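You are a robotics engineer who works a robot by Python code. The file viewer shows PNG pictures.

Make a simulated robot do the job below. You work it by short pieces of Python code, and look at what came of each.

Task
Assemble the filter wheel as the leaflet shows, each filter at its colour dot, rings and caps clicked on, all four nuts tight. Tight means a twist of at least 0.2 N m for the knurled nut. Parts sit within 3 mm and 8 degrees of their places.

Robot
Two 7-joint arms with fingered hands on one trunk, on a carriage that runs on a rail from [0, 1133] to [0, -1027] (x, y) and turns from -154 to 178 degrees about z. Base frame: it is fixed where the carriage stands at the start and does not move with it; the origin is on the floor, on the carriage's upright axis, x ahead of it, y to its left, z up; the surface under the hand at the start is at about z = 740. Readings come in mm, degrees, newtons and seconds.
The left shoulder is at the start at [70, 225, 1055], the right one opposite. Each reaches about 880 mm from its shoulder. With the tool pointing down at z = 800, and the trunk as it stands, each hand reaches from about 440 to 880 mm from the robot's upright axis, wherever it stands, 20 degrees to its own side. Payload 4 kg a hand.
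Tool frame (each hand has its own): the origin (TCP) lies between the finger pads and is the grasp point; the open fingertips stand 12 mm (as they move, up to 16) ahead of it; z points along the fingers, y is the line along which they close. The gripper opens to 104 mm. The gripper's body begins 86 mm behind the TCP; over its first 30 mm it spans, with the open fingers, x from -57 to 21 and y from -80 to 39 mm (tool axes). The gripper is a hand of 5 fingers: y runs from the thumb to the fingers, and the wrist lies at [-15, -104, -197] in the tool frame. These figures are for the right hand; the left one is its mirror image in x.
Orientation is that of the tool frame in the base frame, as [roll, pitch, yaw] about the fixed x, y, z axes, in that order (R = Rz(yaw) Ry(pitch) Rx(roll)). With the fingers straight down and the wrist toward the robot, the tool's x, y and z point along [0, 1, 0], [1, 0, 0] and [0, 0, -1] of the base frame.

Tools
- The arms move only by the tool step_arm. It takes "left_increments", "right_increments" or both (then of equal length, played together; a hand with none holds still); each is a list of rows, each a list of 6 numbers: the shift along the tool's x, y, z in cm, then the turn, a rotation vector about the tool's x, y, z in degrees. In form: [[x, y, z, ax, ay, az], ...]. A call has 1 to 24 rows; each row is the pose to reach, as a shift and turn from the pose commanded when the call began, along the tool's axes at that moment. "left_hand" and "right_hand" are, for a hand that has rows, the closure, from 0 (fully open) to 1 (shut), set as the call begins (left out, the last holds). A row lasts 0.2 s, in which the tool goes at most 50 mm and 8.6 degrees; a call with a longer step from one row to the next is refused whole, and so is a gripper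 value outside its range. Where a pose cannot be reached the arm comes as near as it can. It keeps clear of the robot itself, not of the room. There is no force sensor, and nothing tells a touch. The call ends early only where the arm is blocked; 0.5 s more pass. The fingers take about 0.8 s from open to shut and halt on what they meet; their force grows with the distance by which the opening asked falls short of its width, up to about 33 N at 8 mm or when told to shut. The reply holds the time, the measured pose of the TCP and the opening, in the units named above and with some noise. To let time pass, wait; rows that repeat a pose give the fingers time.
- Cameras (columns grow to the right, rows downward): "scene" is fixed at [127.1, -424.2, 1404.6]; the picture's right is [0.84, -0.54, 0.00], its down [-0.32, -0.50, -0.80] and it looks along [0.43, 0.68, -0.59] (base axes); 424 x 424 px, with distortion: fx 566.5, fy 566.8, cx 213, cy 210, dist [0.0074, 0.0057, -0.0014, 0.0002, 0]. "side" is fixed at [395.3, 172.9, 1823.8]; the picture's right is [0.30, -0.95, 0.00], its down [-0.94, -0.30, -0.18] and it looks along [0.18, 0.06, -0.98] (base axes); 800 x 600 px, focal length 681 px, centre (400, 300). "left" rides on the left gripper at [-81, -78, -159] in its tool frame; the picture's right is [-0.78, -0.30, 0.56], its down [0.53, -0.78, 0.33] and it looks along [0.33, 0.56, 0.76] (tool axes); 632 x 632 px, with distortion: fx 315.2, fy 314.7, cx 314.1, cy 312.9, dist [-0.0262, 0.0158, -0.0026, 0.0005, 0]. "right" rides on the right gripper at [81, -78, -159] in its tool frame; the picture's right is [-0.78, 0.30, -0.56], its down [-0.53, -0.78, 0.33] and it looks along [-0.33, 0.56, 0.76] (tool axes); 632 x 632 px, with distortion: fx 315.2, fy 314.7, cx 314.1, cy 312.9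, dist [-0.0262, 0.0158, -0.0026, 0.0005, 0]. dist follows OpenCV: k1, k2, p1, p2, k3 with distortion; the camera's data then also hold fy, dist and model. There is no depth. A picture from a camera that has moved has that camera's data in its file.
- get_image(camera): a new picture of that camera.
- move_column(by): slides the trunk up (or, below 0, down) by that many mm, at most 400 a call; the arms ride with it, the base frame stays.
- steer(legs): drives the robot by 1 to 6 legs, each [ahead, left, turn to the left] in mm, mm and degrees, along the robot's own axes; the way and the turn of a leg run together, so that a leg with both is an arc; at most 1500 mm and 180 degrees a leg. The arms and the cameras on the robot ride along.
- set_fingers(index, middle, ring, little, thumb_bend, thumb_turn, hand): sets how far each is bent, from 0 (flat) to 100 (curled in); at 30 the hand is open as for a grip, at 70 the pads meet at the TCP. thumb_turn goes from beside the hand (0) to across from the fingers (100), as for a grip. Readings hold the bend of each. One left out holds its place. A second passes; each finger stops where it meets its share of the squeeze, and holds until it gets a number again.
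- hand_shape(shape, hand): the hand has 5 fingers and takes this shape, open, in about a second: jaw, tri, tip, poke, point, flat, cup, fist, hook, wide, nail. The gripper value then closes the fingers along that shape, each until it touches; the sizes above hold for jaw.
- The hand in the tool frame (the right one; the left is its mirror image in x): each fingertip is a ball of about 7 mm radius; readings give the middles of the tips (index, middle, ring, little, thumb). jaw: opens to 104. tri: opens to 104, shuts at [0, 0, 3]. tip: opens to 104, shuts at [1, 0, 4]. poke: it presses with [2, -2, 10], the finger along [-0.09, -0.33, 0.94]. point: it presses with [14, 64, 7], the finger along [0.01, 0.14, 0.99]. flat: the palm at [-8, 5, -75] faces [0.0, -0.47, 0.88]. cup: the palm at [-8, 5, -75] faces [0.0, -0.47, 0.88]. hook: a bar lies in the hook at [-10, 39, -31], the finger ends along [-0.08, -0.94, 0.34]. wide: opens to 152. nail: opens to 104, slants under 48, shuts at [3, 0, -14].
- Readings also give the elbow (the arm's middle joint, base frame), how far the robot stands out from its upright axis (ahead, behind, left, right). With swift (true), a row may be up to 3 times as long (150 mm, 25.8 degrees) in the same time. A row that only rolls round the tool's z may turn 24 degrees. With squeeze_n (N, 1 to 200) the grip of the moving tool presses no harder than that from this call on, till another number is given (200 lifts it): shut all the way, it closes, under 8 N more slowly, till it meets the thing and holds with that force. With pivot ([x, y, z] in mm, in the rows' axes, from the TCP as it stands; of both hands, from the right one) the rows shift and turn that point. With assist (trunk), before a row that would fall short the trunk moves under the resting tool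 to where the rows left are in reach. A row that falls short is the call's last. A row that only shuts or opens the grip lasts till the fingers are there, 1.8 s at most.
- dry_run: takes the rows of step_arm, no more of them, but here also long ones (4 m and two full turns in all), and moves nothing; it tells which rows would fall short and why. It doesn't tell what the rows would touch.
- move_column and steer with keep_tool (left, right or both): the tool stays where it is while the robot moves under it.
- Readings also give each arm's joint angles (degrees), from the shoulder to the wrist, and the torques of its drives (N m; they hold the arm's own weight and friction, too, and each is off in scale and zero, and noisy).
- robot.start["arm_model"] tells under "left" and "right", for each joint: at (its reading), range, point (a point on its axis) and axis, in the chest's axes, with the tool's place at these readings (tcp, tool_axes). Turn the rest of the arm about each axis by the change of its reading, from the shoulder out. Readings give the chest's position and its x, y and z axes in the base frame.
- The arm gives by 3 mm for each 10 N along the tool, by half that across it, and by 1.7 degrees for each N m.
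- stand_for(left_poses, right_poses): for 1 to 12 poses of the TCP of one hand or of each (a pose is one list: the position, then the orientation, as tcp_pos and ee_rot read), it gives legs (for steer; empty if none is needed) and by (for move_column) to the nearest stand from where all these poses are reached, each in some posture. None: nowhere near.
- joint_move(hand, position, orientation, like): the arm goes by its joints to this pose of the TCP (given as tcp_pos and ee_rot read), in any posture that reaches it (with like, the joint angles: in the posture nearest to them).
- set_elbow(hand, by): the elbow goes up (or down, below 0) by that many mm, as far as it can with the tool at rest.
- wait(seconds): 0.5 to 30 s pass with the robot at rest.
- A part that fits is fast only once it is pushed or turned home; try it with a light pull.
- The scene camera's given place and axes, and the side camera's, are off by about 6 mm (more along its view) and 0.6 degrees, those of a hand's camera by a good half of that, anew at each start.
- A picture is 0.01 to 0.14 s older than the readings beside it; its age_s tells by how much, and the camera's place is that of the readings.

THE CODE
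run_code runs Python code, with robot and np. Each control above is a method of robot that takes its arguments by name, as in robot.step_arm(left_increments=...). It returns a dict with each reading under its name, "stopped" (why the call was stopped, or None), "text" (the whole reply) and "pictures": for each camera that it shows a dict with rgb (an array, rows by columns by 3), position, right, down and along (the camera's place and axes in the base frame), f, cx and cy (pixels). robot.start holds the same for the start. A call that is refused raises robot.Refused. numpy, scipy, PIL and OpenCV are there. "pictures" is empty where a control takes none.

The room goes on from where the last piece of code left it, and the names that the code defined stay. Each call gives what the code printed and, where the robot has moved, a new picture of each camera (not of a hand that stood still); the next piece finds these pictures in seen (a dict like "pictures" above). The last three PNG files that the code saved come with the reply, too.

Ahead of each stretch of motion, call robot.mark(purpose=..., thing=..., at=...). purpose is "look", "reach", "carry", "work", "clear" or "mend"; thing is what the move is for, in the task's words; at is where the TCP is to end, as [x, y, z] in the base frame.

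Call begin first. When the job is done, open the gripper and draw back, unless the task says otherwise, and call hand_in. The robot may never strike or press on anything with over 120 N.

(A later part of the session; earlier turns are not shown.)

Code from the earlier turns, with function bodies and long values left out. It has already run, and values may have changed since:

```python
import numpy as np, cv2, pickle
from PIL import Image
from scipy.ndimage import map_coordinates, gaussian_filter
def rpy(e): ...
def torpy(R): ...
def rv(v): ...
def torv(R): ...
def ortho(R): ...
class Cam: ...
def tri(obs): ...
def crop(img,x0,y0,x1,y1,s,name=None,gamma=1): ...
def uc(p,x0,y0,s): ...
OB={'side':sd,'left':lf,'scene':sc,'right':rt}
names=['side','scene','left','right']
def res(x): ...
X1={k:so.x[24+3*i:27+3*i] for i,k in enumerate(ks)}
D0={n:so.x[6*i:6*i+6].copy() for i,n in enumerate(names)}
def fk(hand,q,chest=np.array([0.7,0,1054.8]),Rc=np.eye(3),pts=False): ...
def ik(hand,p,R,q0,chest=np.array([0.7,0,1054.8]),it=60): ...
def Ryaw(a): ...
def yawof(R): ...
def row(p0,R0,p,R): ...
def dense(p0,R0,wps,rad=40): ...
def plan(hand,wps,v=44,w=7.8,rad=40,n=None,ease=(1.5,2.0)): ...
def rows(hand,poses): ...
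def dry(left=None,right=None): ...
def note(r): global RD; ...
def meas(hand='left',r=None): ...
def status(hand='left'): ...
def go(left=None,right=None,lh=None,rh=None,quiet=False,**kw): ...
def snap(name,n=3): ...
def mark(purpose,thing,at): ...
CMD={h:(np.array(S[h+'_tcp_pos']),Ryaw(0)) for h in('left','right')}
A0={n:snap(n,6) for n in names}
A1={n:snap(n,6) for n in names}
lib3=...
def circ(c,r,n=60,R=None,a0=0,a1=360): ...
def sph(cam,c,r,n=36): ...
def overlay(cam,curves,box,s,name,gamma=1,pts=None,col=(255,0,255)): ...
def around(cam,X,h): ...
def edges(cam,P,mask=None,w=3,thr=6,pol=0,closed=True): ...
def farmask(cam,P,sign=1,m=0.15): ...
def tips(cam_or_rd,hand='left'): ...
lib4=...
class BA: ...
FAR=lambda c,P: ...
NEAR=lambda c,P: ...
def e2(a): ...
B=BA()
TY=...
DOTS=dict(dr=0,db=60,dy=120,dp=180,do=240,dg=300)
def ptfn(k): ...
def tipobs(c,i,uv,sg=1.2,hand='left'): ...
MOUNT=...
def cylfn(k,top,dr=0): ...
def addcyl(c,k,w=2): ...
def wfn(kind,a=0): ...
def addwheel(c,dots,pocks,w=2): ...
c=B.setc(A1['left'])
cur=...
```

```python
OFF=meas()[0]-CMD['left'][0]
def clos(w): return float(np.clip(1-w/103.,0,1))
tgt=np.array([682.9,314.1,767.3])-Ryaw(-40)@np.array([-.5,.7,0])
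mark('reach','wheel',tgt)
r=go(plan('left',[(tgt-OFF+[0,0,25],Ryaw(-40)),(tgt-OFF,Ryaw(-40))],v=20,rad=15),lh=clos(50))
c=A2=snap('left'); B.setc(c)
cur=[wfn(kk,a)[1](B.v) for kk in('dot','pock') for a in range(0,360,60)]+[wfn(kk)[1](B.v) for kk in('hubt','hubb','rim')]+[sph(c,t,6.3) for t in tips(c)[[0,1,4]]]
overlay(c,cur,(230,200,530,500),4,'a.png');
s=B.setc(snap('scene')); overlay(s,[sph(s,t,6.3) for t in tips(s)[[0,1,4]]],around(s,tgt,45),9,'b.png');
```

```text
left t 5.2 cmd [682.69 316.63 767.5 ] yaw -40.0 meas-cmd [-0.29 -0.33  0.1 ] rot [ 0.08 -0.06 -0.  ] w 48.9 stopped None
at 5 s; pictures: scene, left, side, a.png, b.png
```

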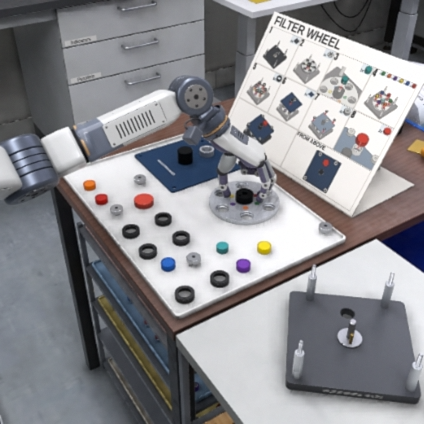

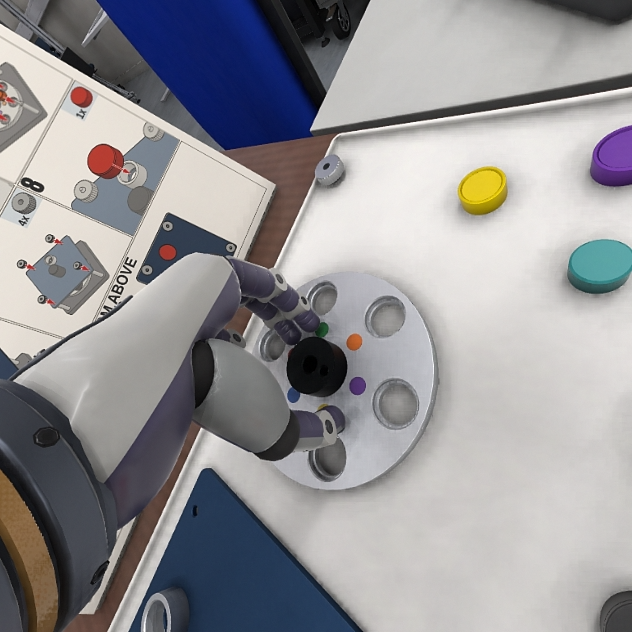

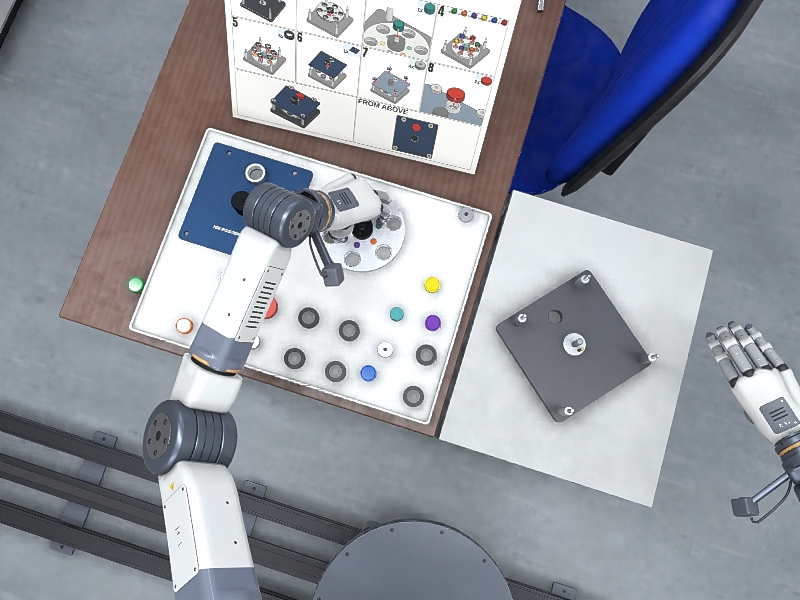

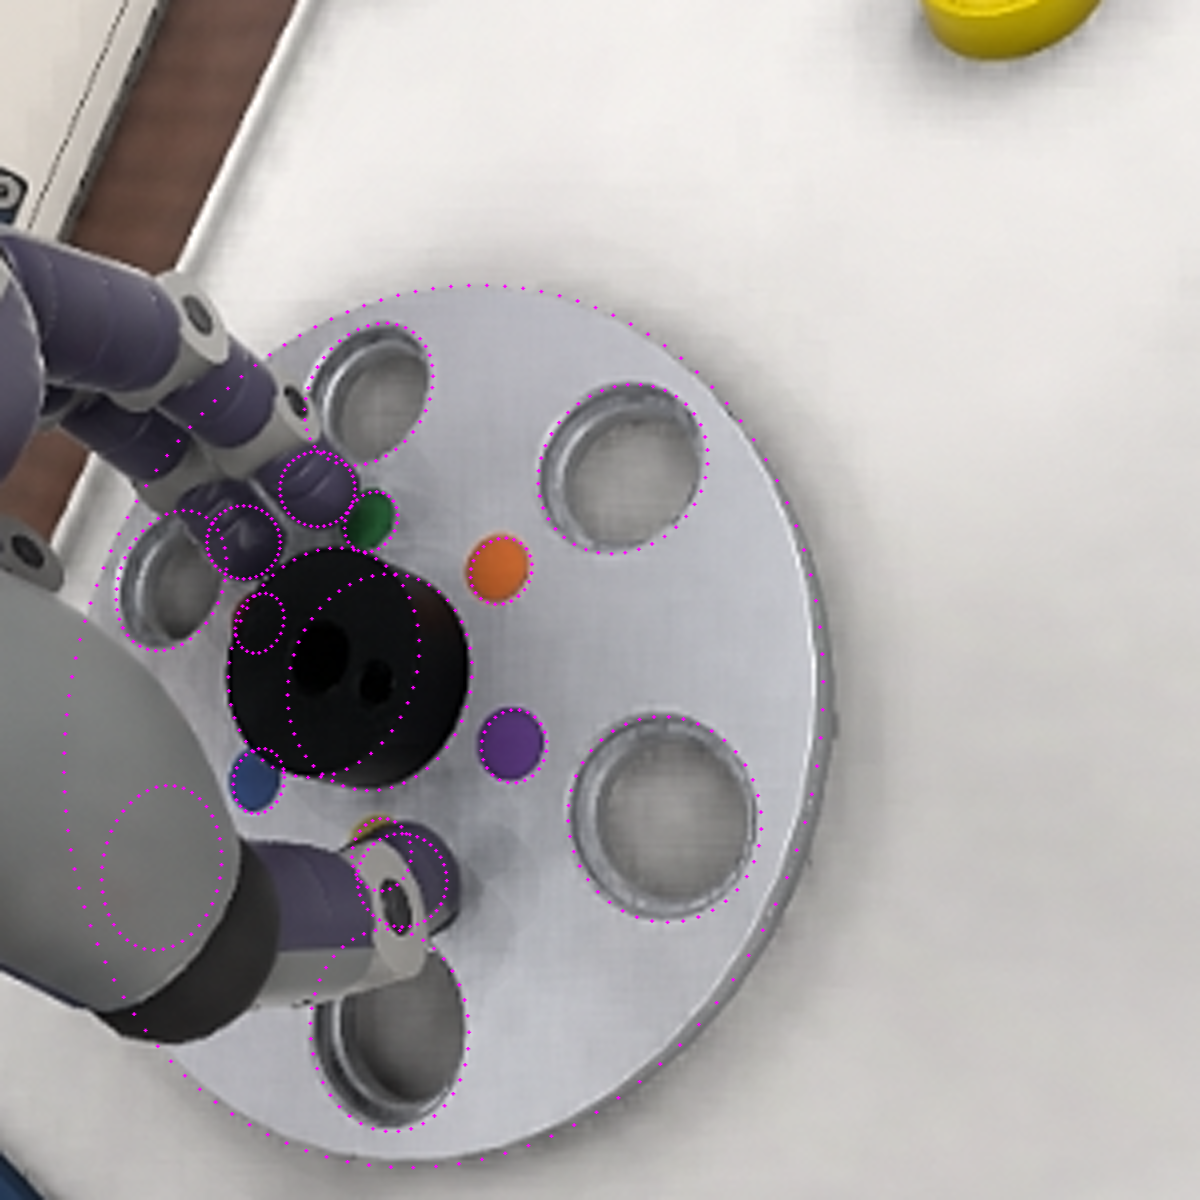

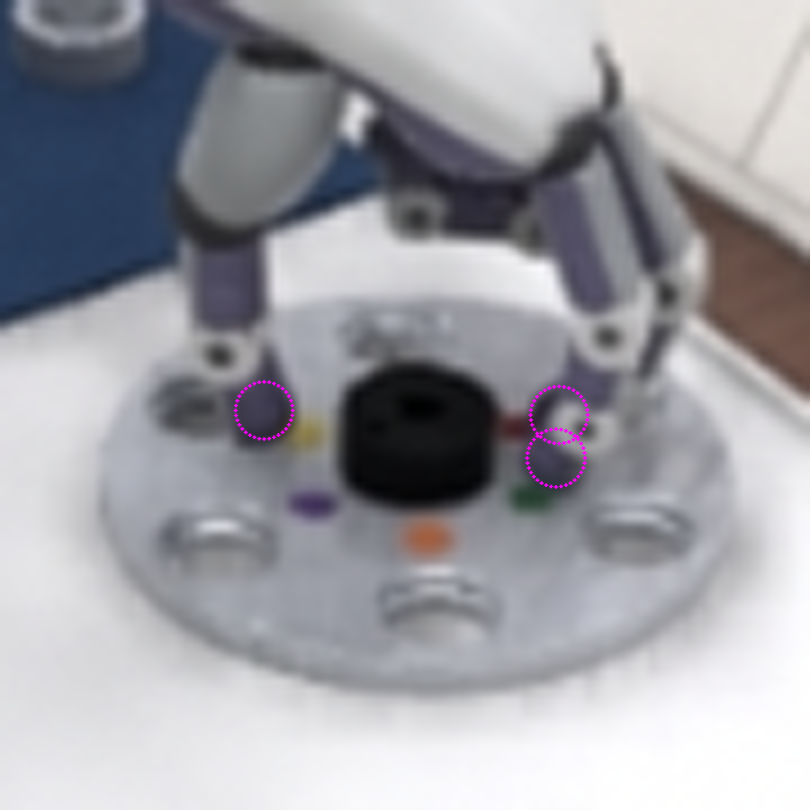

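```python
lib5=r'''
def polar(cam,uv,nn):
    f=lambda q:sum(map_coordinates(cam.sm[k],[q[:,1],q[:,0]],order=1) for k in range(3))/3
    a,b=f(uv+1.5*nn),f(uv-1.5*nn); return np.clip((a-b)/(a+b+10)*3,-1,1)
def _edge(s,key,c,names,fn,mask=None,w=3,sg=.4,thr=6,pol=0,closed=True,minn=5):
    cp=s.camp(c); s.setc(c); P=fn(s.v); bn='b'+c.name
    if bn not in s.v: s.par(bn,.2,.3)
    m=mask(c,P) if callable(mask) else mask
    i,uv,nn=edges(c,P,m,w,thr,pol,closed)
    if len(i)<minn: s.F.pop((c.id,key),None); return None
    pl=polar(c,uv,nn)
    L=np.linalg.norm(np.diff(c.proj(P),axis=0),axis=1)[np.minimum(i,len(P)-2)].mean(); k=np.sqrt(min(1,L/4))
    s.F[(c.id,key)]=(cp+names+[bn],lambda v:(np.sum((c.set(sum(v[k] for k in cp)).proj(fn(v)[i])-uv)*nn,1)+pl*v[bn])/sg,k)
    return uv
BA.edge=_edge
def camtool(c):
    pm,Rm=MOUNT[c.name]; d=B.v['c%d'%c.id]; R=c.R0@rv(d[3:])@Rm.T; return c.p0+c.R0@d[:3]-R@pm,R
'''
open('lib5.py','w').write(lib5); exec(lib5)
for it in range(3):
    for k in TY:
        if k not in('nD','orange','red'): addcyl(A0['side'],k)
        addcyl(A0['scene'],k)
        if k not in('orange','R6'): addcyl(A0['left'],k)
    for k in('yellow','purple','teal','nC'): addcyl(A1['left'],k); addcyl(A2,k)
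    addwheel(A0['side'],DOTS,[]); addwheel(A0['scene'],[],[]); addwheel(A0['left'],['dg','do','dp','dy','db'],DOTS)
    addwheel(A1['left'],['dg','do','dp','dy'],['dg','do','dp','dy','dr']); addwheel(A2,['do','dp'],['dg','do','dp'])
    if it==0:
        for i,uv in {0:(318,493),1:(244,545)}.items(): tipobs(A2,i,uc(uv,230,200,4))
        B.F.pop((A1['left'].id,'tip4'))
    B.solve(4)
B.show(names+['bleft','bside','bscene','tray','wh0','whg','pock','filt','ring','tealT','redT','nut','cvz','bz','axle','pin','p1','p2','p3','p4','c2','c6','c%d'%A2.id]); B.resid(lim=1)
for c in(A0['left'],A1['left'],A2):
    p,R=camtool(c); pm,Rm=meas('left',c.rd); print(p-c.rd['cmd']['left'][0],pm-c.rd['cmd']['left'][0],torv(R@Rm.T))
print(RD['left_fingertips'])
```

```text
side [ 4.04  1.15 -0.15 -0.02  0.6   0.05] +- [2.87 2.83 1.98 0.15 0.15 0.11]
scene [ 2.87 -1.75  1.49  0.1   0.24  0.  ] +- [1.82 1.54 1.97 0.08 0.1  0.08]
left [ 4.64  0.5  -1.68 -0.03  0.1   0.38] +- [0.51 0.53 1.27 0.09 0.08 0.1 ]
right [-1.06 -1.78 -5.05  0.03  0.03  0.13] +- [1.25 1.09 1.44 0.14 0.15 0.12]
bleft [-0.21] +- [0.05]
bside [-0.25] +- [0.05]
bscene [-0.34] +- [0.05]
tray [743.95] +- [1.06]
wh0 [683.47 313.76   0.01] +- [0.9  0.56 0.12]
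whg [ 9.69 27.4   5.54 16.35 17.83 70.  ] +- [0.34 0.08 0.05 0.16 0.08 3.  ]
pock [52.06 13.69] +- [0.13 0.05]
filt [12.68 11.52] +- [0.06 0.19]
ring [16.66 10.25] +- [0.08 0.3 ]
tealT [11.08 11.58] +- [0.06 0.28]
redT [19.68 11.58] +- [0.15 0.62]
nut [11.61 13.91] +- [0.14 0.33]
cvz [ 3.9  32.14 17.53] +- [0.98 1.49 1.51]
bz [756.61 760.21 779.99 793.85 804.84 826.77] +- [1.61 1.19 1.19 1.16 1.08 1.1 ]
axle [605.09 -63.38] +- [0.88 0.81]
pin [597.39 -72.18] +- [0.94 0.9 ]
p1 [610.55  31.94] +- [0.82 0.75]
p2 [698.12 -43.82] +- [0.84 0.78]
p3 [ 612.97 -170.48] +- [1.09 0.95]
p4 [498.04 -71.05] +- [0.97 0.83]
c2 [ 0.53  0.16  0.26 -0.02  0.05 -0.03] +- [0.51 0.5  0.49 0.06 0.06 0.05]
c6 [-0.29  0.01 -0.04 -0.04 -0.04 -0.02] +- [0.39 0.41 0.38 0.05 0.05 0.05]
c8 [ 0.12  0.25 -0.31  0.04  0.    0.08] +- [0.39 0.42 0.4  0.05 0.05 0.05]
(2, 'ptyellow') 2 med 1.54 mean -1.54
(2, 'ptpurple') 2 med 1.10 mean -1.10
(2, 'ptR1') 2 med 1.41 mean -1.41
(2, 'ptR2') 2 med 1.12 mean -1.12
(2, 'ptred') 2 med 1.16 mean -1.09
(2, 'ptorange') 2 med 1.28 mean -1.14
(3, 'ptnC') 2 med 1.43 mean -1.35
(6, 'ptyellow') 2 med 1.04 mean -1.01
(6, 'ptteal') 2 med 1.32 mean -0.95
(6, 'ptdg') 2 med 1.15 mean 1.15
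(7, 'ptdisc') 2 med 1.20 mean 1.20
(0, 'nCtop') 19 med 1.78 mean -1.96
(6, 'dg') 24 med 1.00 mean -0.48
(8, 'pkdg') 36 med 1.22 mean 1.18
[-1.06 -0.3  -0.58] [0. 0. 0.] [-0.02  0.    0.01]
[-1.05 -0.26  0.23] [ 0.  -1.7 -0.2] [-0.03  0.02 -0.02]
[-0.12 -0.5   0.31] [-0.29 -0.33  0.1 ] [-0.03 -0.04 -0.05]
[[-8.0, 32.6, 4.2], [8.8, 32.3, 4.4], [24.9, -7.2, -54.8], [35.9, -8.2, -61.1], [0.2, -32.3, 2.9]]
at 5 s; pictures: none, as the robot has not moved
```

```python
p0,R0=CMD['left']; p=p0+[.2,-2.0,-.7]
mark('reach','wheel',p)
r=go([(p,R0)]*4,lh=1,squeeze_n=20)
print(RD['left_fingertips'],RD['left_bend'])
c=A3=snap('left'); B.setc(c)
cur=[wfn(kk,a)[1](B.v) for kk in('dot','pock') for a in range(0,360,60)]+[wfn(kk)[1](B.v) for kk in('hubt','hubb','rim')]+[sph(c,t,6.3) for t in tips(c)[[0,1,4]]]
overlay(c,cur,(230,250,480,500),4,'a.png');
```

```text
left t 6.5 cmd [682.89 314.63 766.8 ] yaw -40.0 meas-cmd [-0.79  0.07  0.2 ] rot [ 0.08 -0.06 -0.  ] w 31.8 stopped None
[[-8.7, 20.9, 4.1], [9.2, 20.9, 3.9], [24.3, -7.1, -57.2], [36.7, -8.3, -62.8], [0.5, -23.2, 3.1]] [59.0, 59.0, 96.0, 97.0, 57.0, 100.0]
at 7 s; pictures: scene, left, side, a.png
```

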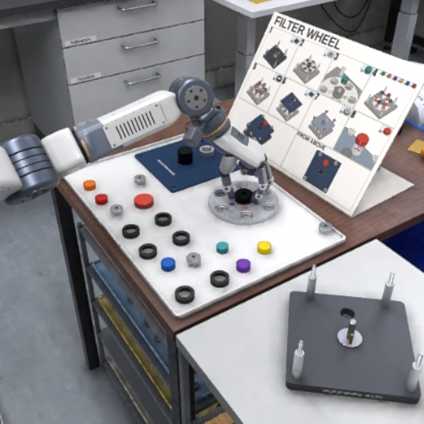

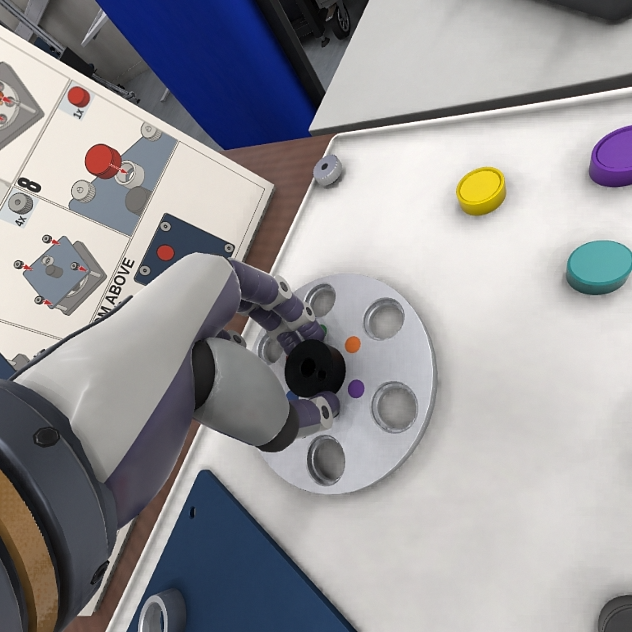

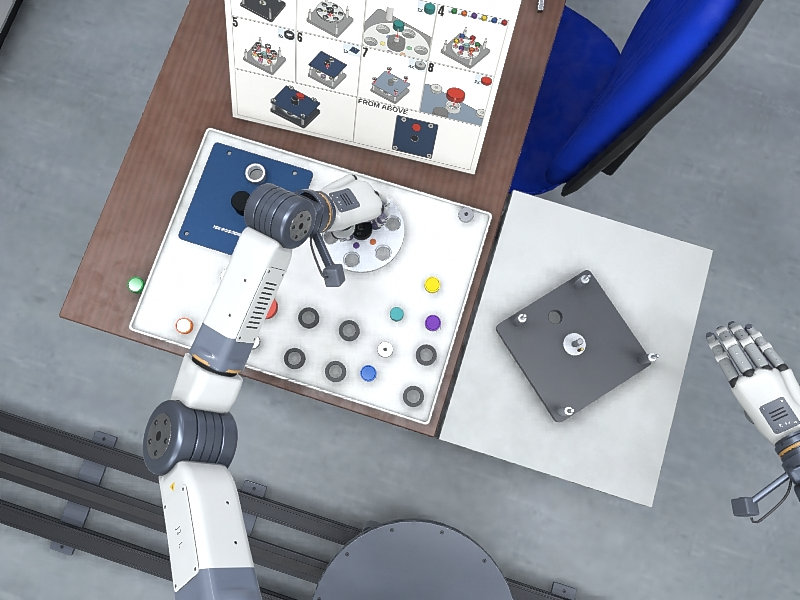

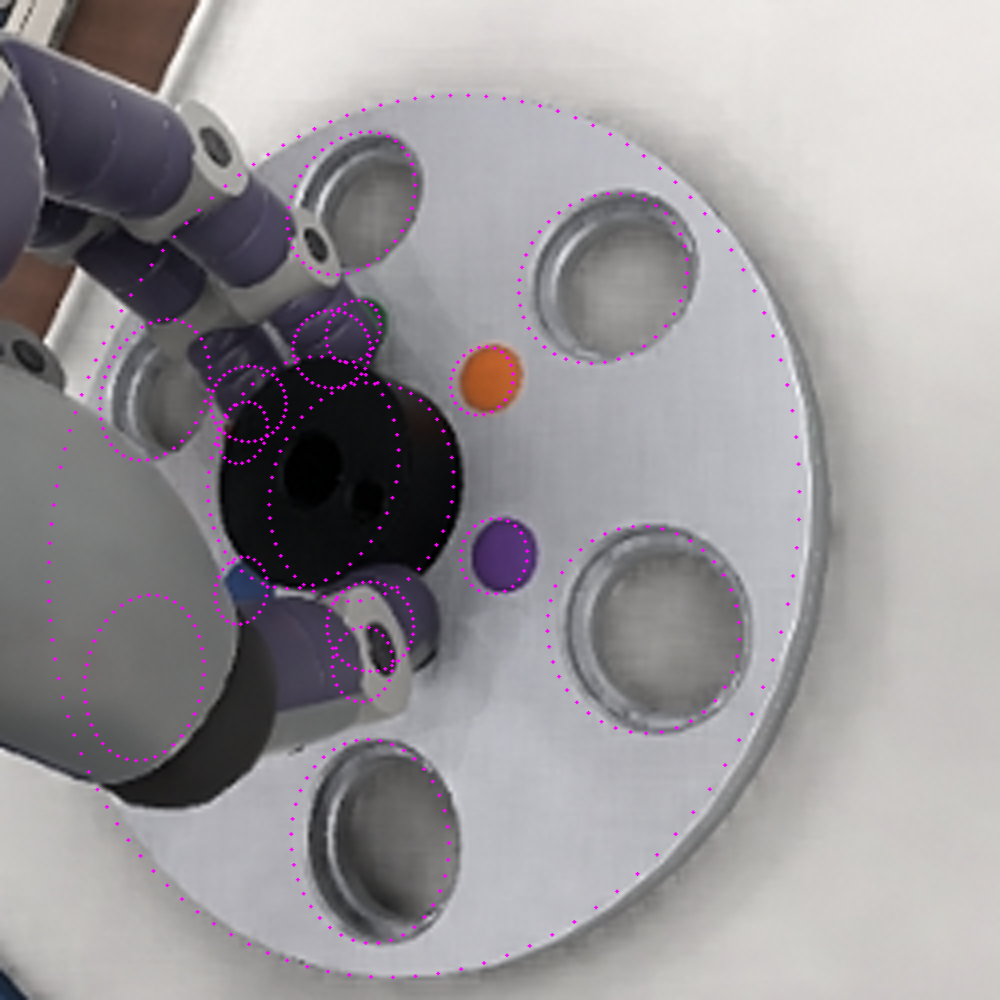

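```python
p0,R0=CMD['left']; tgt=np.array([605.5,-62.5,832])
pl_=plan('left',[(p0+[0,0,70],Ryaw(-37)),([660,170,880],Ryaw(-22)),([606,-62.5,882],Ryaw(7)),(tgt,Ryaw(9.2))],v=38,rad=[45,60,30])
print(len(pl_),dry(pl_)[:200]); assert 'short' not in dry(pl_)
mark('carry','wheel',tgt)
r=go(pl_)
A4={n:snap(n,4) for n in('left','right','scene')}
```

```text
15 every row is in reach
left fingertips at the last pose, as now bent (base frame): [[627.0, -69.0, 828.0], [624.0, -51.0, 828.0], [594.0, -40.0, 889.0], [591.0, -28.0, 895.0], [582.0, -67.0, 829.0]]
left t 10.0 cmd [605.5 -62.5 832. ] yaw 9.2 meas-cmd [-1.7 -1.7  0.6] rot [ 0.3   0.05 -0.1 ] w 28.4 stopped None
at 10 s; pictures: scene, left, side
```

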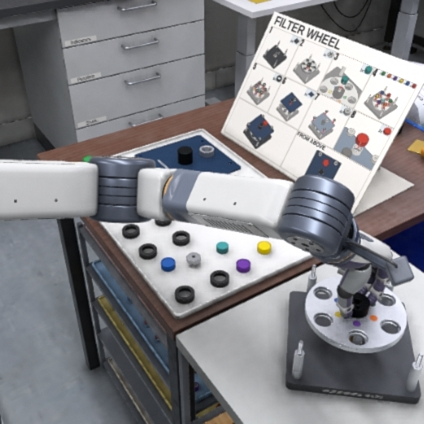

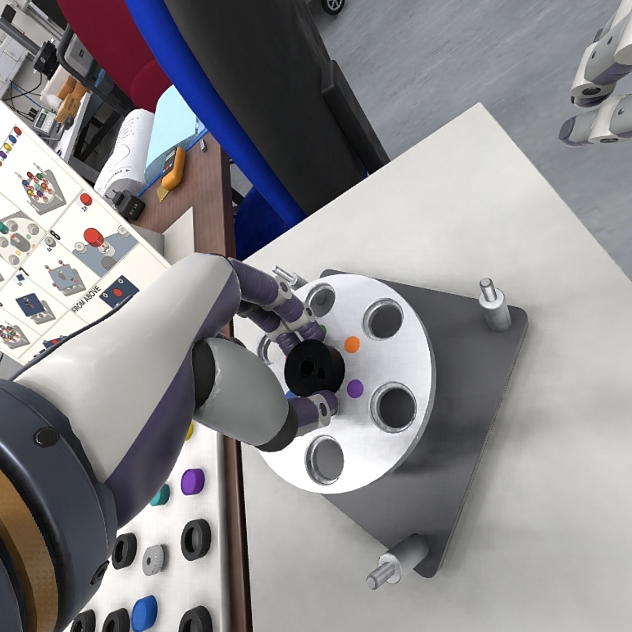

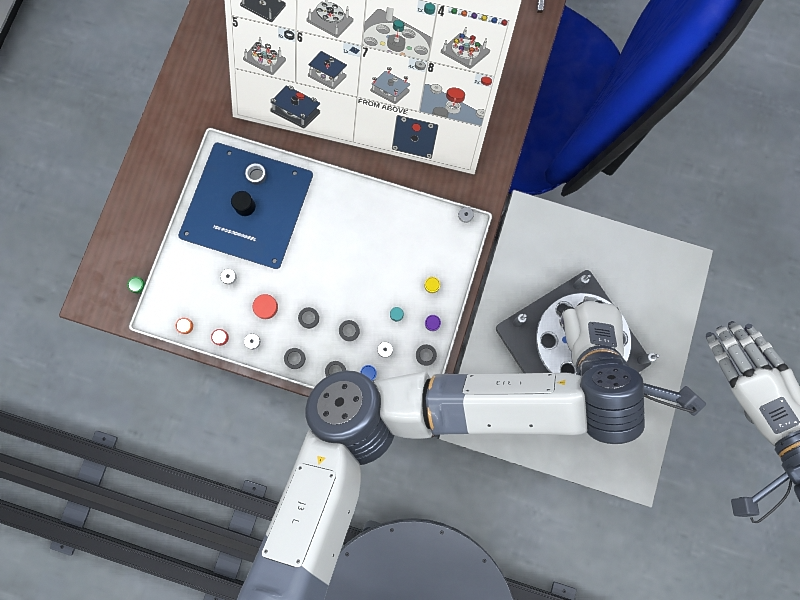

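```python
def postc(k,v=None):
    v=v or B.v; return [circ(np.r_[v[k],v['bz'][4]],7,30),circ(np.r_[v[k],v['bz'][5]],3,16),circ(np.r_[v[k],v['bz'][0]],7,30)]
def basecur():
    v=B.v; return sum([postc(k) for k in('p1','p2','p3','p4')],[])+[circ(np.r_[v['axle'],v['bz'][3]],4.5,20),circ(np.r_[v['pin'],v['bz'][2]],2.5,12),circ(np.r_[v['axle'],v['bz'][1]],20,40)]
def wheelcur(w,v=None):
    v=v or B.v; R=rv([w[4],w[5],0])@rv([0,0,w[3]]); o=np.array(w[:3]); g=v['whg']; out={}
    for d,a in DOTS.items():
        out[d]=circ(np.r_[g[1]*e2(a),0],g[2],24)@R.T+o; out['pk'+d]=circ(np.r_[v['pock'][0]*e2(a),0],v['pock'][1],40)@R.T+o
    out['hubt']=circ([0,0,g[3]],g[4],48)@R.T+o; out['hubb']=circ([0,0,0],g[4],48)@R.T+o; out['rim']=circ([0,0,0],g[5],120)@R.T+o
    return out
B.par('w4',[603.5,-64.5,818.8,49.2,0,0],[5,5,5,5,3,3])
c=B.setc(A4['left']); overlay(c,basecur()+list(wheelcur(B.v['w4']).values()),(240,250,560,610),4,'a.png')
c=B.setc(A4['right']); overlay(c,basecur()+list(wheelcur(B.v['w4']).values()),(80,0,320,280),5,'b.png')
c=B.setc(A4['scene']); overlay(c,basecur()+list(wheelcur(B.v['w4']).values()),(280,250,424,410),7,'c.png')
print(A4['right'].p0,A1['right'].p0,torv(A4['right'].R0@A1['right'].R0.T),RD['chest position'],RD['right_tcp_pos'],RD['left_joint angles'])
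```

```text
[ 450.4 -307.   876.9] [ 449.9 -307.2  876.9] [ 0.01  0.1  -0.01] [0.3, 1.2, 1054.3] [634.4, -285.3, 815.2] [69.2, 2.7, -67.3, 83.7, 28.6, -99.5, 72.7]
at 10 s; pictures: a.png, b.png, c.png
```

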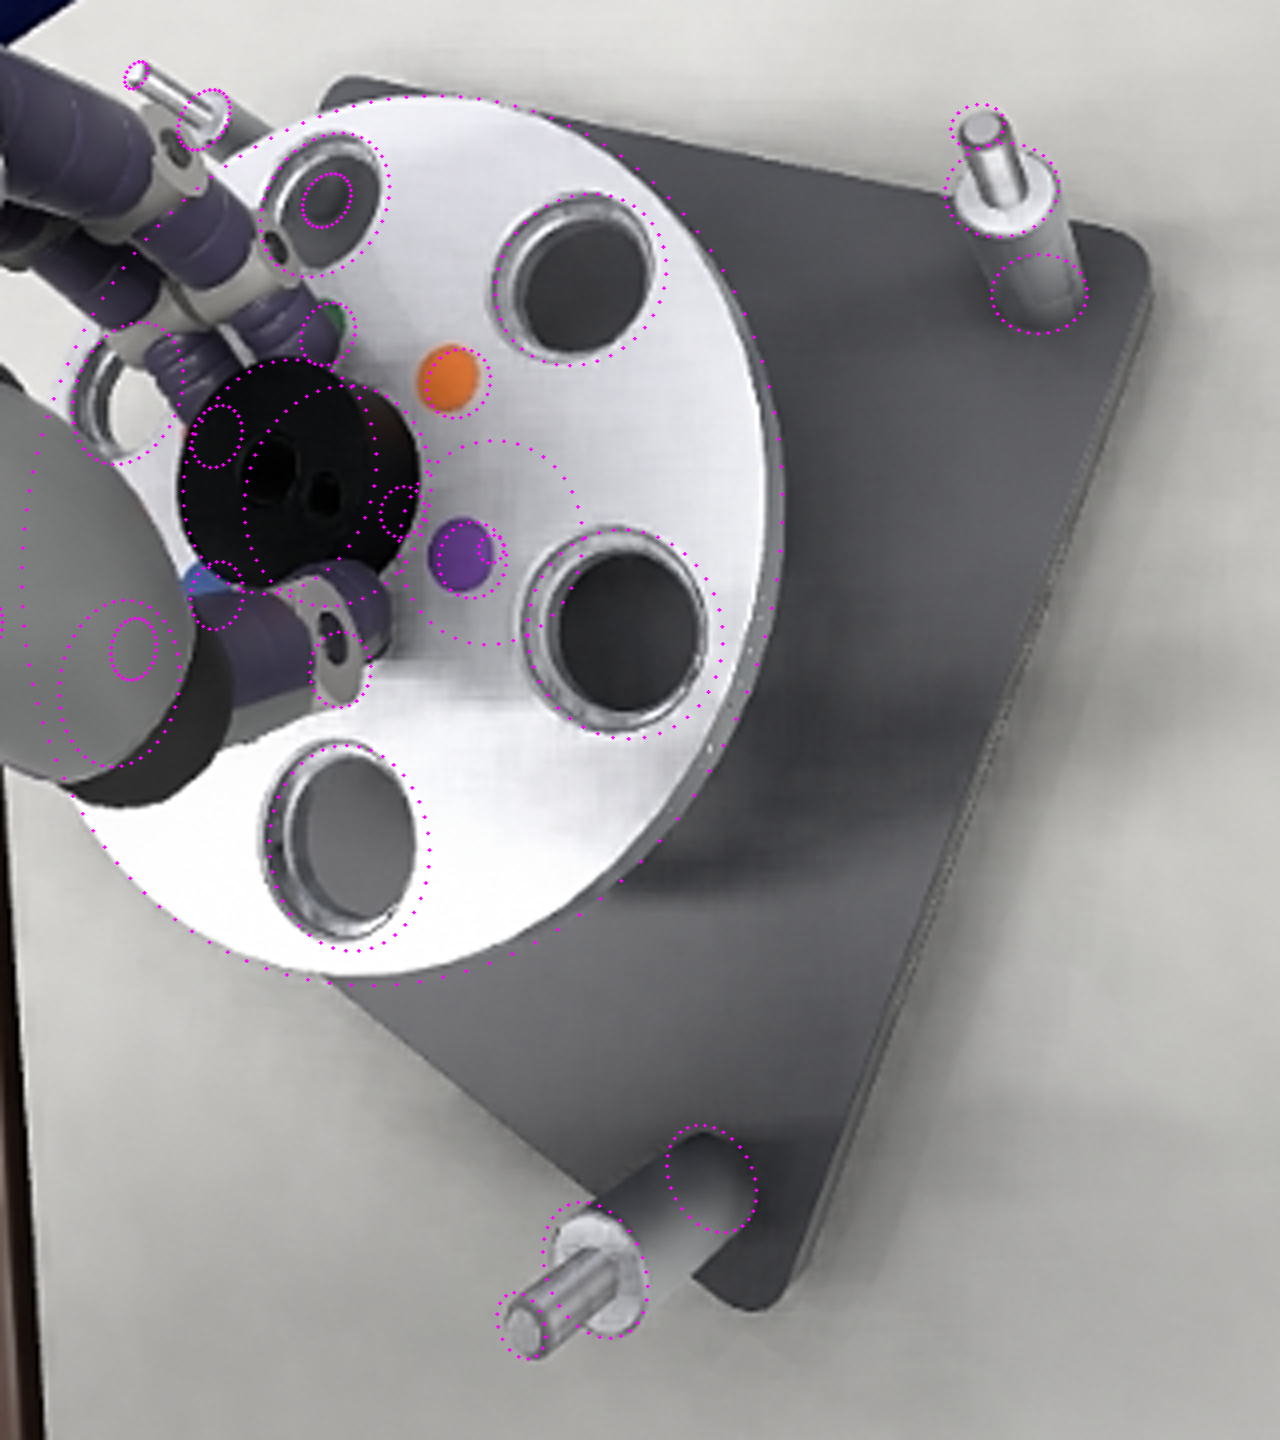

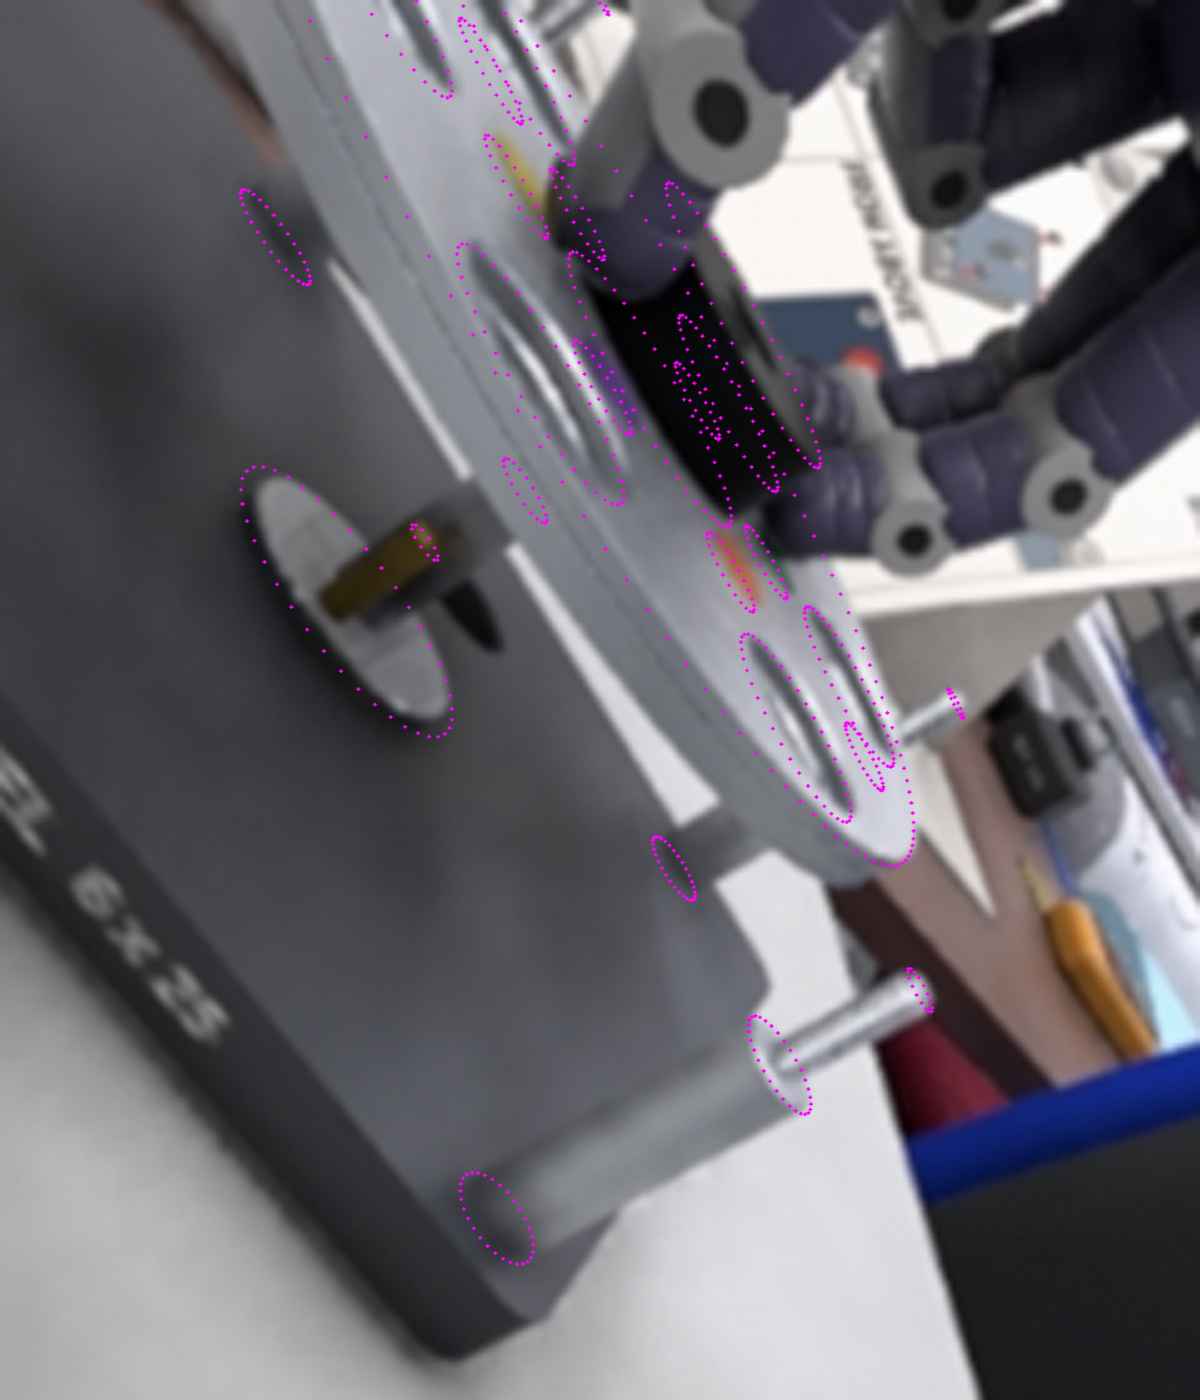

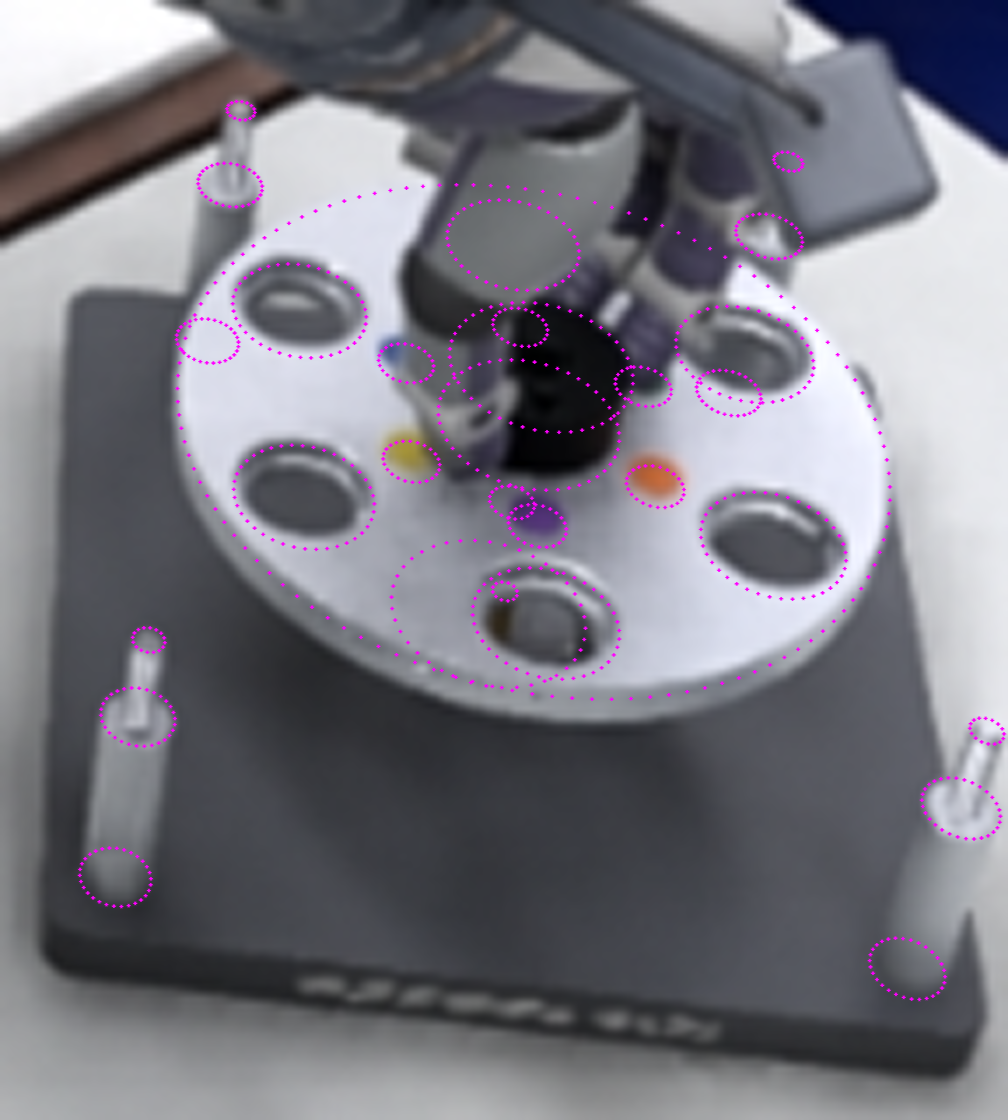

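```python
B.par('br',[6.5,2.7,4.6,2.4,18.5,11],1.5) # post, stud, axle, pin, disc, window radii
B.par('bp',[49.1,90,90,90,744.5],[3,8,8,8,4]) # yaw, front, back, half width, bottom z
def vline(c,xy,r,z0,z1,side,n=14):
    d=np.array(xy)-c.p[:2]; L=np.linalg.norm(d); d=d/L; u=np.array([-d[1],d[0]])*side
    s=min(r/L,.99); q=xy+r*(u*np.sqrt(1-s*s)-d*s)
    return np.c_[np.tile(q,(n,1)),np.linspace(z0,z1,n)]
def addv(c,key,k,ri,z0,z1,w=2,thr=8,sides=(1,-1)):
    for sd_ in sides:
        B.edge(key+str(sd_),c,[k,'br'],lambda v,sd_=sd_:vline(c,v[k],v['br'][ri],z0,z1,sd_),closed=False,w=w,thr=thr)
def pline(v,i,top,n=30):
    y,f,b,h,zb=v['bp']; m=12; t=np.linspace(0,1,n)
    L=[np.c_[f+0*t,-h+m+t*(2*h-2*m)],np.c_[f-m-t*(f+b-2*m),h+0*t],np.c_[-b+0*t,h-m-t*(2*h-2*m)],np.c_[-b+m+t*(f+b-2*m),-h+0*t]][i]
    return np.c_[L@rv([0,0,y])[:2,:2].T+v['axle'],np.full(n,v['bz'][0] if top else zb)]
def addplate(c,sides=range(4),w=3,occ=None):
    B.setc(c)
    for i in sides:
        P=pline(B.v,i,1); o=e2(B.v['bp'][0]+90*i); top=(P.mean(0)[:2]-c.p[:2])@o>0
        B.edge('pl%d'%i,c,['bp','axle','bz'],lambda v,i=i,top=top:pline(v,i,top),closed=False,w=w,thr=14,mask=occ,sg=.5)
def addpost(c,k,sh=True,stud=True,body=True,w=2):
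    if sh: B.edge(k+'sh',c,[k,'bz','br'],lambda v:circ(np.r_[v[k],v['bz'][4]],v['br'][0],30),w=w,thr=8,mask=NEAR)
    if stud: addv(c,k+'st',k,1,810,823,w)
    if body: addv(c,k+'bd',k,0,770,800,w)
for c in(A1['side'],A1['scene'],A4['left']):
    B.setc(c)
    for uv in {'side':[(497,325),(556,420),(590,271)],'scene':[(286,387),(419,397)],'left':[(526,315),(437,573)]}[c.name]:
        q=c.atz(np.array(uv,float),756.6); print(c.name,rv([0,0,-49.1])[:2,:2]@(q[:2]-B.v['axle']))
for k in('p1','p2','p3','p4','pin','hole'): print(k,rv([0,0,-49.1])[:2,:2]@(B.v[k]-B.v['axle']))
```

```text
side [88.54 86.43]
side [-83.58  89.53]
side [ 83.9  -89.52]
scene [-97.9   88.86]
scene [-88.7  -87.11]
left [-88.88 -85.42]
left [-91.    82.58]
p1 [75.63 58.29]
p2 [ 75.69 -57.51]
p3 [-75.79 -76.08]
p4 [-75.88  75.89]
pin [-11.69   0.06]
hole [51.87  0.33]
at 10 s; pictures: none, as the robot has not moved
```

```python
B.F[(-1,'sym')]=(['bp','axle','p1','p2','p3','p4','pin','hole'],lambda v:(lambda L:np.r_[L['p1'][0]-L['p2'][0],L['p1'][1]+L['p2'][1],L['p3'][0]-L['p4'][0],L['p3'][1]+L['p4'][1],L['pin'][1],L['hole'][1],L['p1'][0]+L['p4'][0]]/.1)({k:rv([0,0,-v['bp'][0]])[:2,:2]@(v[k]-v['axle']) for k in('p1','p2','p3','p4','pin','hole')}))
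for k,uv in dict(s3=(982,131),s4=(524,1328),s2=(137,75),p3=(1007,195),p4=(598,1274)).items(): B.pt('pt'+k,A4['left'],*ptfn(k),uc(uv,240,250,4),.7)
for k,uv in dict(do=(448,378),dp=(461,554)).items():
    B.pt('pt'+k,A4['left'],['w4'],lambda v,k=k:wheelcur(v['w4'],v)[k].mean(0),uc(uv,240,250,4),.5)
for k,uv in dict(do=(657,476),dp=(538,524)).items():
    B.pt('pt'+k,A4['scene'],['w4'],lambda v,k=k:wheelcur(v['w4'],v)[k].mean(0),uc(uv,280,250,7),.5)
B.solve(3)
def wc1(w,v,key):
    R=rv([w[4],w[5],0])@rv([0,0,w[3]]); o=np.array(w[:3]); g=v['whg']
    if key in DOTS: P=circ(np.r_[g[1]*e2(DOTS[key]),0],g[2],24)
    elif key[:2]=='pk': P=circ(np.r_[v['pock'][0]*e2(DOTS[key[2:]]),0],v['pock'][1],40)
    elif key=='hubt': P=circ([0,0,g[3]],g[4],48)
    elif key=='hubb': P=circ([0,0,0],g[4],48)
    elif key=='rim': P=circ([0,0,0],g[5],120)
    elif key=='rimb': P=circ([0,0,-v['wth'][0]],g[5],120)
    return P@R.T+o
B.par('wth',8,2)
def addw(c,wn,keys,w=2,occ=None):
    for k in keys:
        m={'hubt':FAR,'hubb':NEAR,'rim':FAR,'rimb':NEAR}.get(k)
        B.edge(wn+k,c,[wn,'whg','pock','wth'],lambda v,k=k:wc1(v[wn],v,k),mask=m,w=w,thr=9)
def adddisc(c):
    B.edge('disc',c,['axle','bz','br'],lambda v:circ(np.r_[v['axle'],v['bz'][1]],v['br'][4],48),w=2,thr=10)
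for it in range(4):
    w=3 if it<2 else 2
    for c in(A1['side'],A1['scene'],A0['right'],A1['right']): addplate(c,w=w); adddisc(c)
    addplate(A4['left'],[2,3,1],w); addplate(A4['right'],[2,3],w); addplate(A4['scene'],[1,2,3],w); adddisc(A4['right'])
    for k in('p1','p2','p3','p4'): addpost(A1['scene'],k,stud=False)
    for k in('p1','p2','p3'): addpost(A1['right'],k,sh=False)
    addpost(A4['right'],'p3',sh=False)
    for k in('p3','p4'): addpost(A4['left'],k,body=False)
    addv(A1['right'],'ax','axle',2,781,790); addv(A1['right'],'pin','pin',3,763,777); addv(A4['right'],'pin','pin',3,763,777); addv(A1['scene'],'ax','axle',2,778,788)
    addw(A4['left'],'w4',['do','dp','pkdo','pkdp','pkdy','pkdg','hubt','rim','rimb'],w); addw(A4['scene'],'w4',['do','dp','pkdo','pkdp','pkdy','pkdb','rim','rimb'],w); addw(A4['right'],'w4',['pkdp','pkdo','hubb','rimb','do'],w)
    B.solve(3)
B.show(names+['bleft','bright','tray','whg','pock','wth','bz','br','bp','axle','pin','p1','p2','p3','p4','w4']+['c%d'%c.id for c in A4.values() if c.name!='scene']); B.resid(lambda k:k[0]>=4,lim=1.2)
cur=basecur()+[wc1(B.v['w4'],B.v,k) for k in list(wheelcur(B.v['w4']))+['rimb']]+[pline(B.v,i,t) for i in range(4) for t in(0,1)]
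c=B.setc(A4['left']); overlay(c,cur,(240,250,560,610),4,'a.png')
c=B.setc(A4['right']); overlay(c,cur,(80,0,320,280),5,'b.png')
print(camtool(A4['left']))
```

```text
side [ 4.6   0.89 -0.41 -0.05  0.56  0.07] +- [2.16 2.61 1.79 0.14 0.11 0.08]
scene [ 3.16 -1.14  1.78  0.14  0.21  0.02] +- [1.32 1.16 1.74 0.06 0.07 0.06]
left [ 4.82  0.49 -2.1  -0.03  0.05  0.39] +- [0.46 0.48 1.12 0.07 0.07 0.07]
right [ 0.39 -3.08 -5.26 -0.2  -0.27  0.09] +- [0.95 0.77 1.05 0.09 0.08 0.07]
bleft [-0.17] +- [0.04]
bright [-0.48] +- [0.05]
tray [744.34] +- [0.85]
whg [ 9.65 27.33  5.51 16.43 17.76 69.59] +- [0.28 0.06 0.04 0.12 0.06 0.12]
pock [52.13 13.59] +- [0.09 0.03]
wth [9.28] +- [0.09]
bz [757.19 760.95 780.38 794.02 804.94 826.77] +- [0.85 0.84 1.01 0.97 0.87 0.89]
br [ 6.49  2.99  5.    2.94 17.38 11.  ] +- [0.04 0.04 0.12 0.1  0.07 1.5 ]
bp [ 49.19  90.22  90.16  90.05 741.76] +- [0.08 0.19 0.21 0.14 0.89]
axle [604.59 -63.33] +- [0.63 0.59]
pin [596.48 -72.4 ] +- [0.72 0.75]
p1 [610.33  32.01] +- [0.63 0.57]
p2 [698.05 -43.74] +- [0.61 0.57]
p3 [ 612.56 -170.5 ] +- [0.68 0.66]
p4 [497.4  -71.07] +- [0.71 0.66]
w4 [604.64 -62.85 819.17  49.12   0.23   0.16] +- [0.64 0.59 0.86 0.09 0.09 0.08]
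c11 [-0.23  0.07  0.29 -0.01 -0.05 -0.01] +- [0.44 0.44 0.45 0.06 0.06 0.05]
c12 [-0.11  0.07 -0.01 -0.04 -0.04 -0.05] +- [0.43 0.42 0.45 0.06 0.06 0.06]
(6, 'ptteal') 2 med 1.34 mean -0.96
(6, 'ptdg') 2 med 1.31 mean 1.31
(7, 'ptdisc') 2 med 1.44 mean 1.44
(7, 'ptnC') 2 med 1.69 mean 1.07
(6, 'dg') 24 med 1.26 mean -0.48
(11, 'ptp3') 2 med 1.26 mean -1.26
(13, 'ptdp') 2 med 1.30 mean -1.30
(5, 'p3bd1') 12 med 1.75 mean 2.09
(5, 'p4bd-1') 14 med 1.22 mean -1.16
(7, 'p1st-1') 13 med 1.50 mean -1.08
(7, 'p2st1') 14 med 3.09 mean 3.12
(11, 'p3sh') 12 med 1.40 mean 1.21
(11, 'w4pkdo') 40 med 1.39 mean 0.40
(12, 'w4pkdp') 32 med 1.96 mean 0.49
(12, 'w4pkdo') 39 med 1.36 mean 1.04
(array([604.02, -63.28, 831.95]), array([[-0.16,  0.99,  0.  ],
       [ 0.99,  0.16,  0.  ],
       [ 0.  ,  0.  , -1.  ]]))
at 10 s; pictures: a.png, b.png
```

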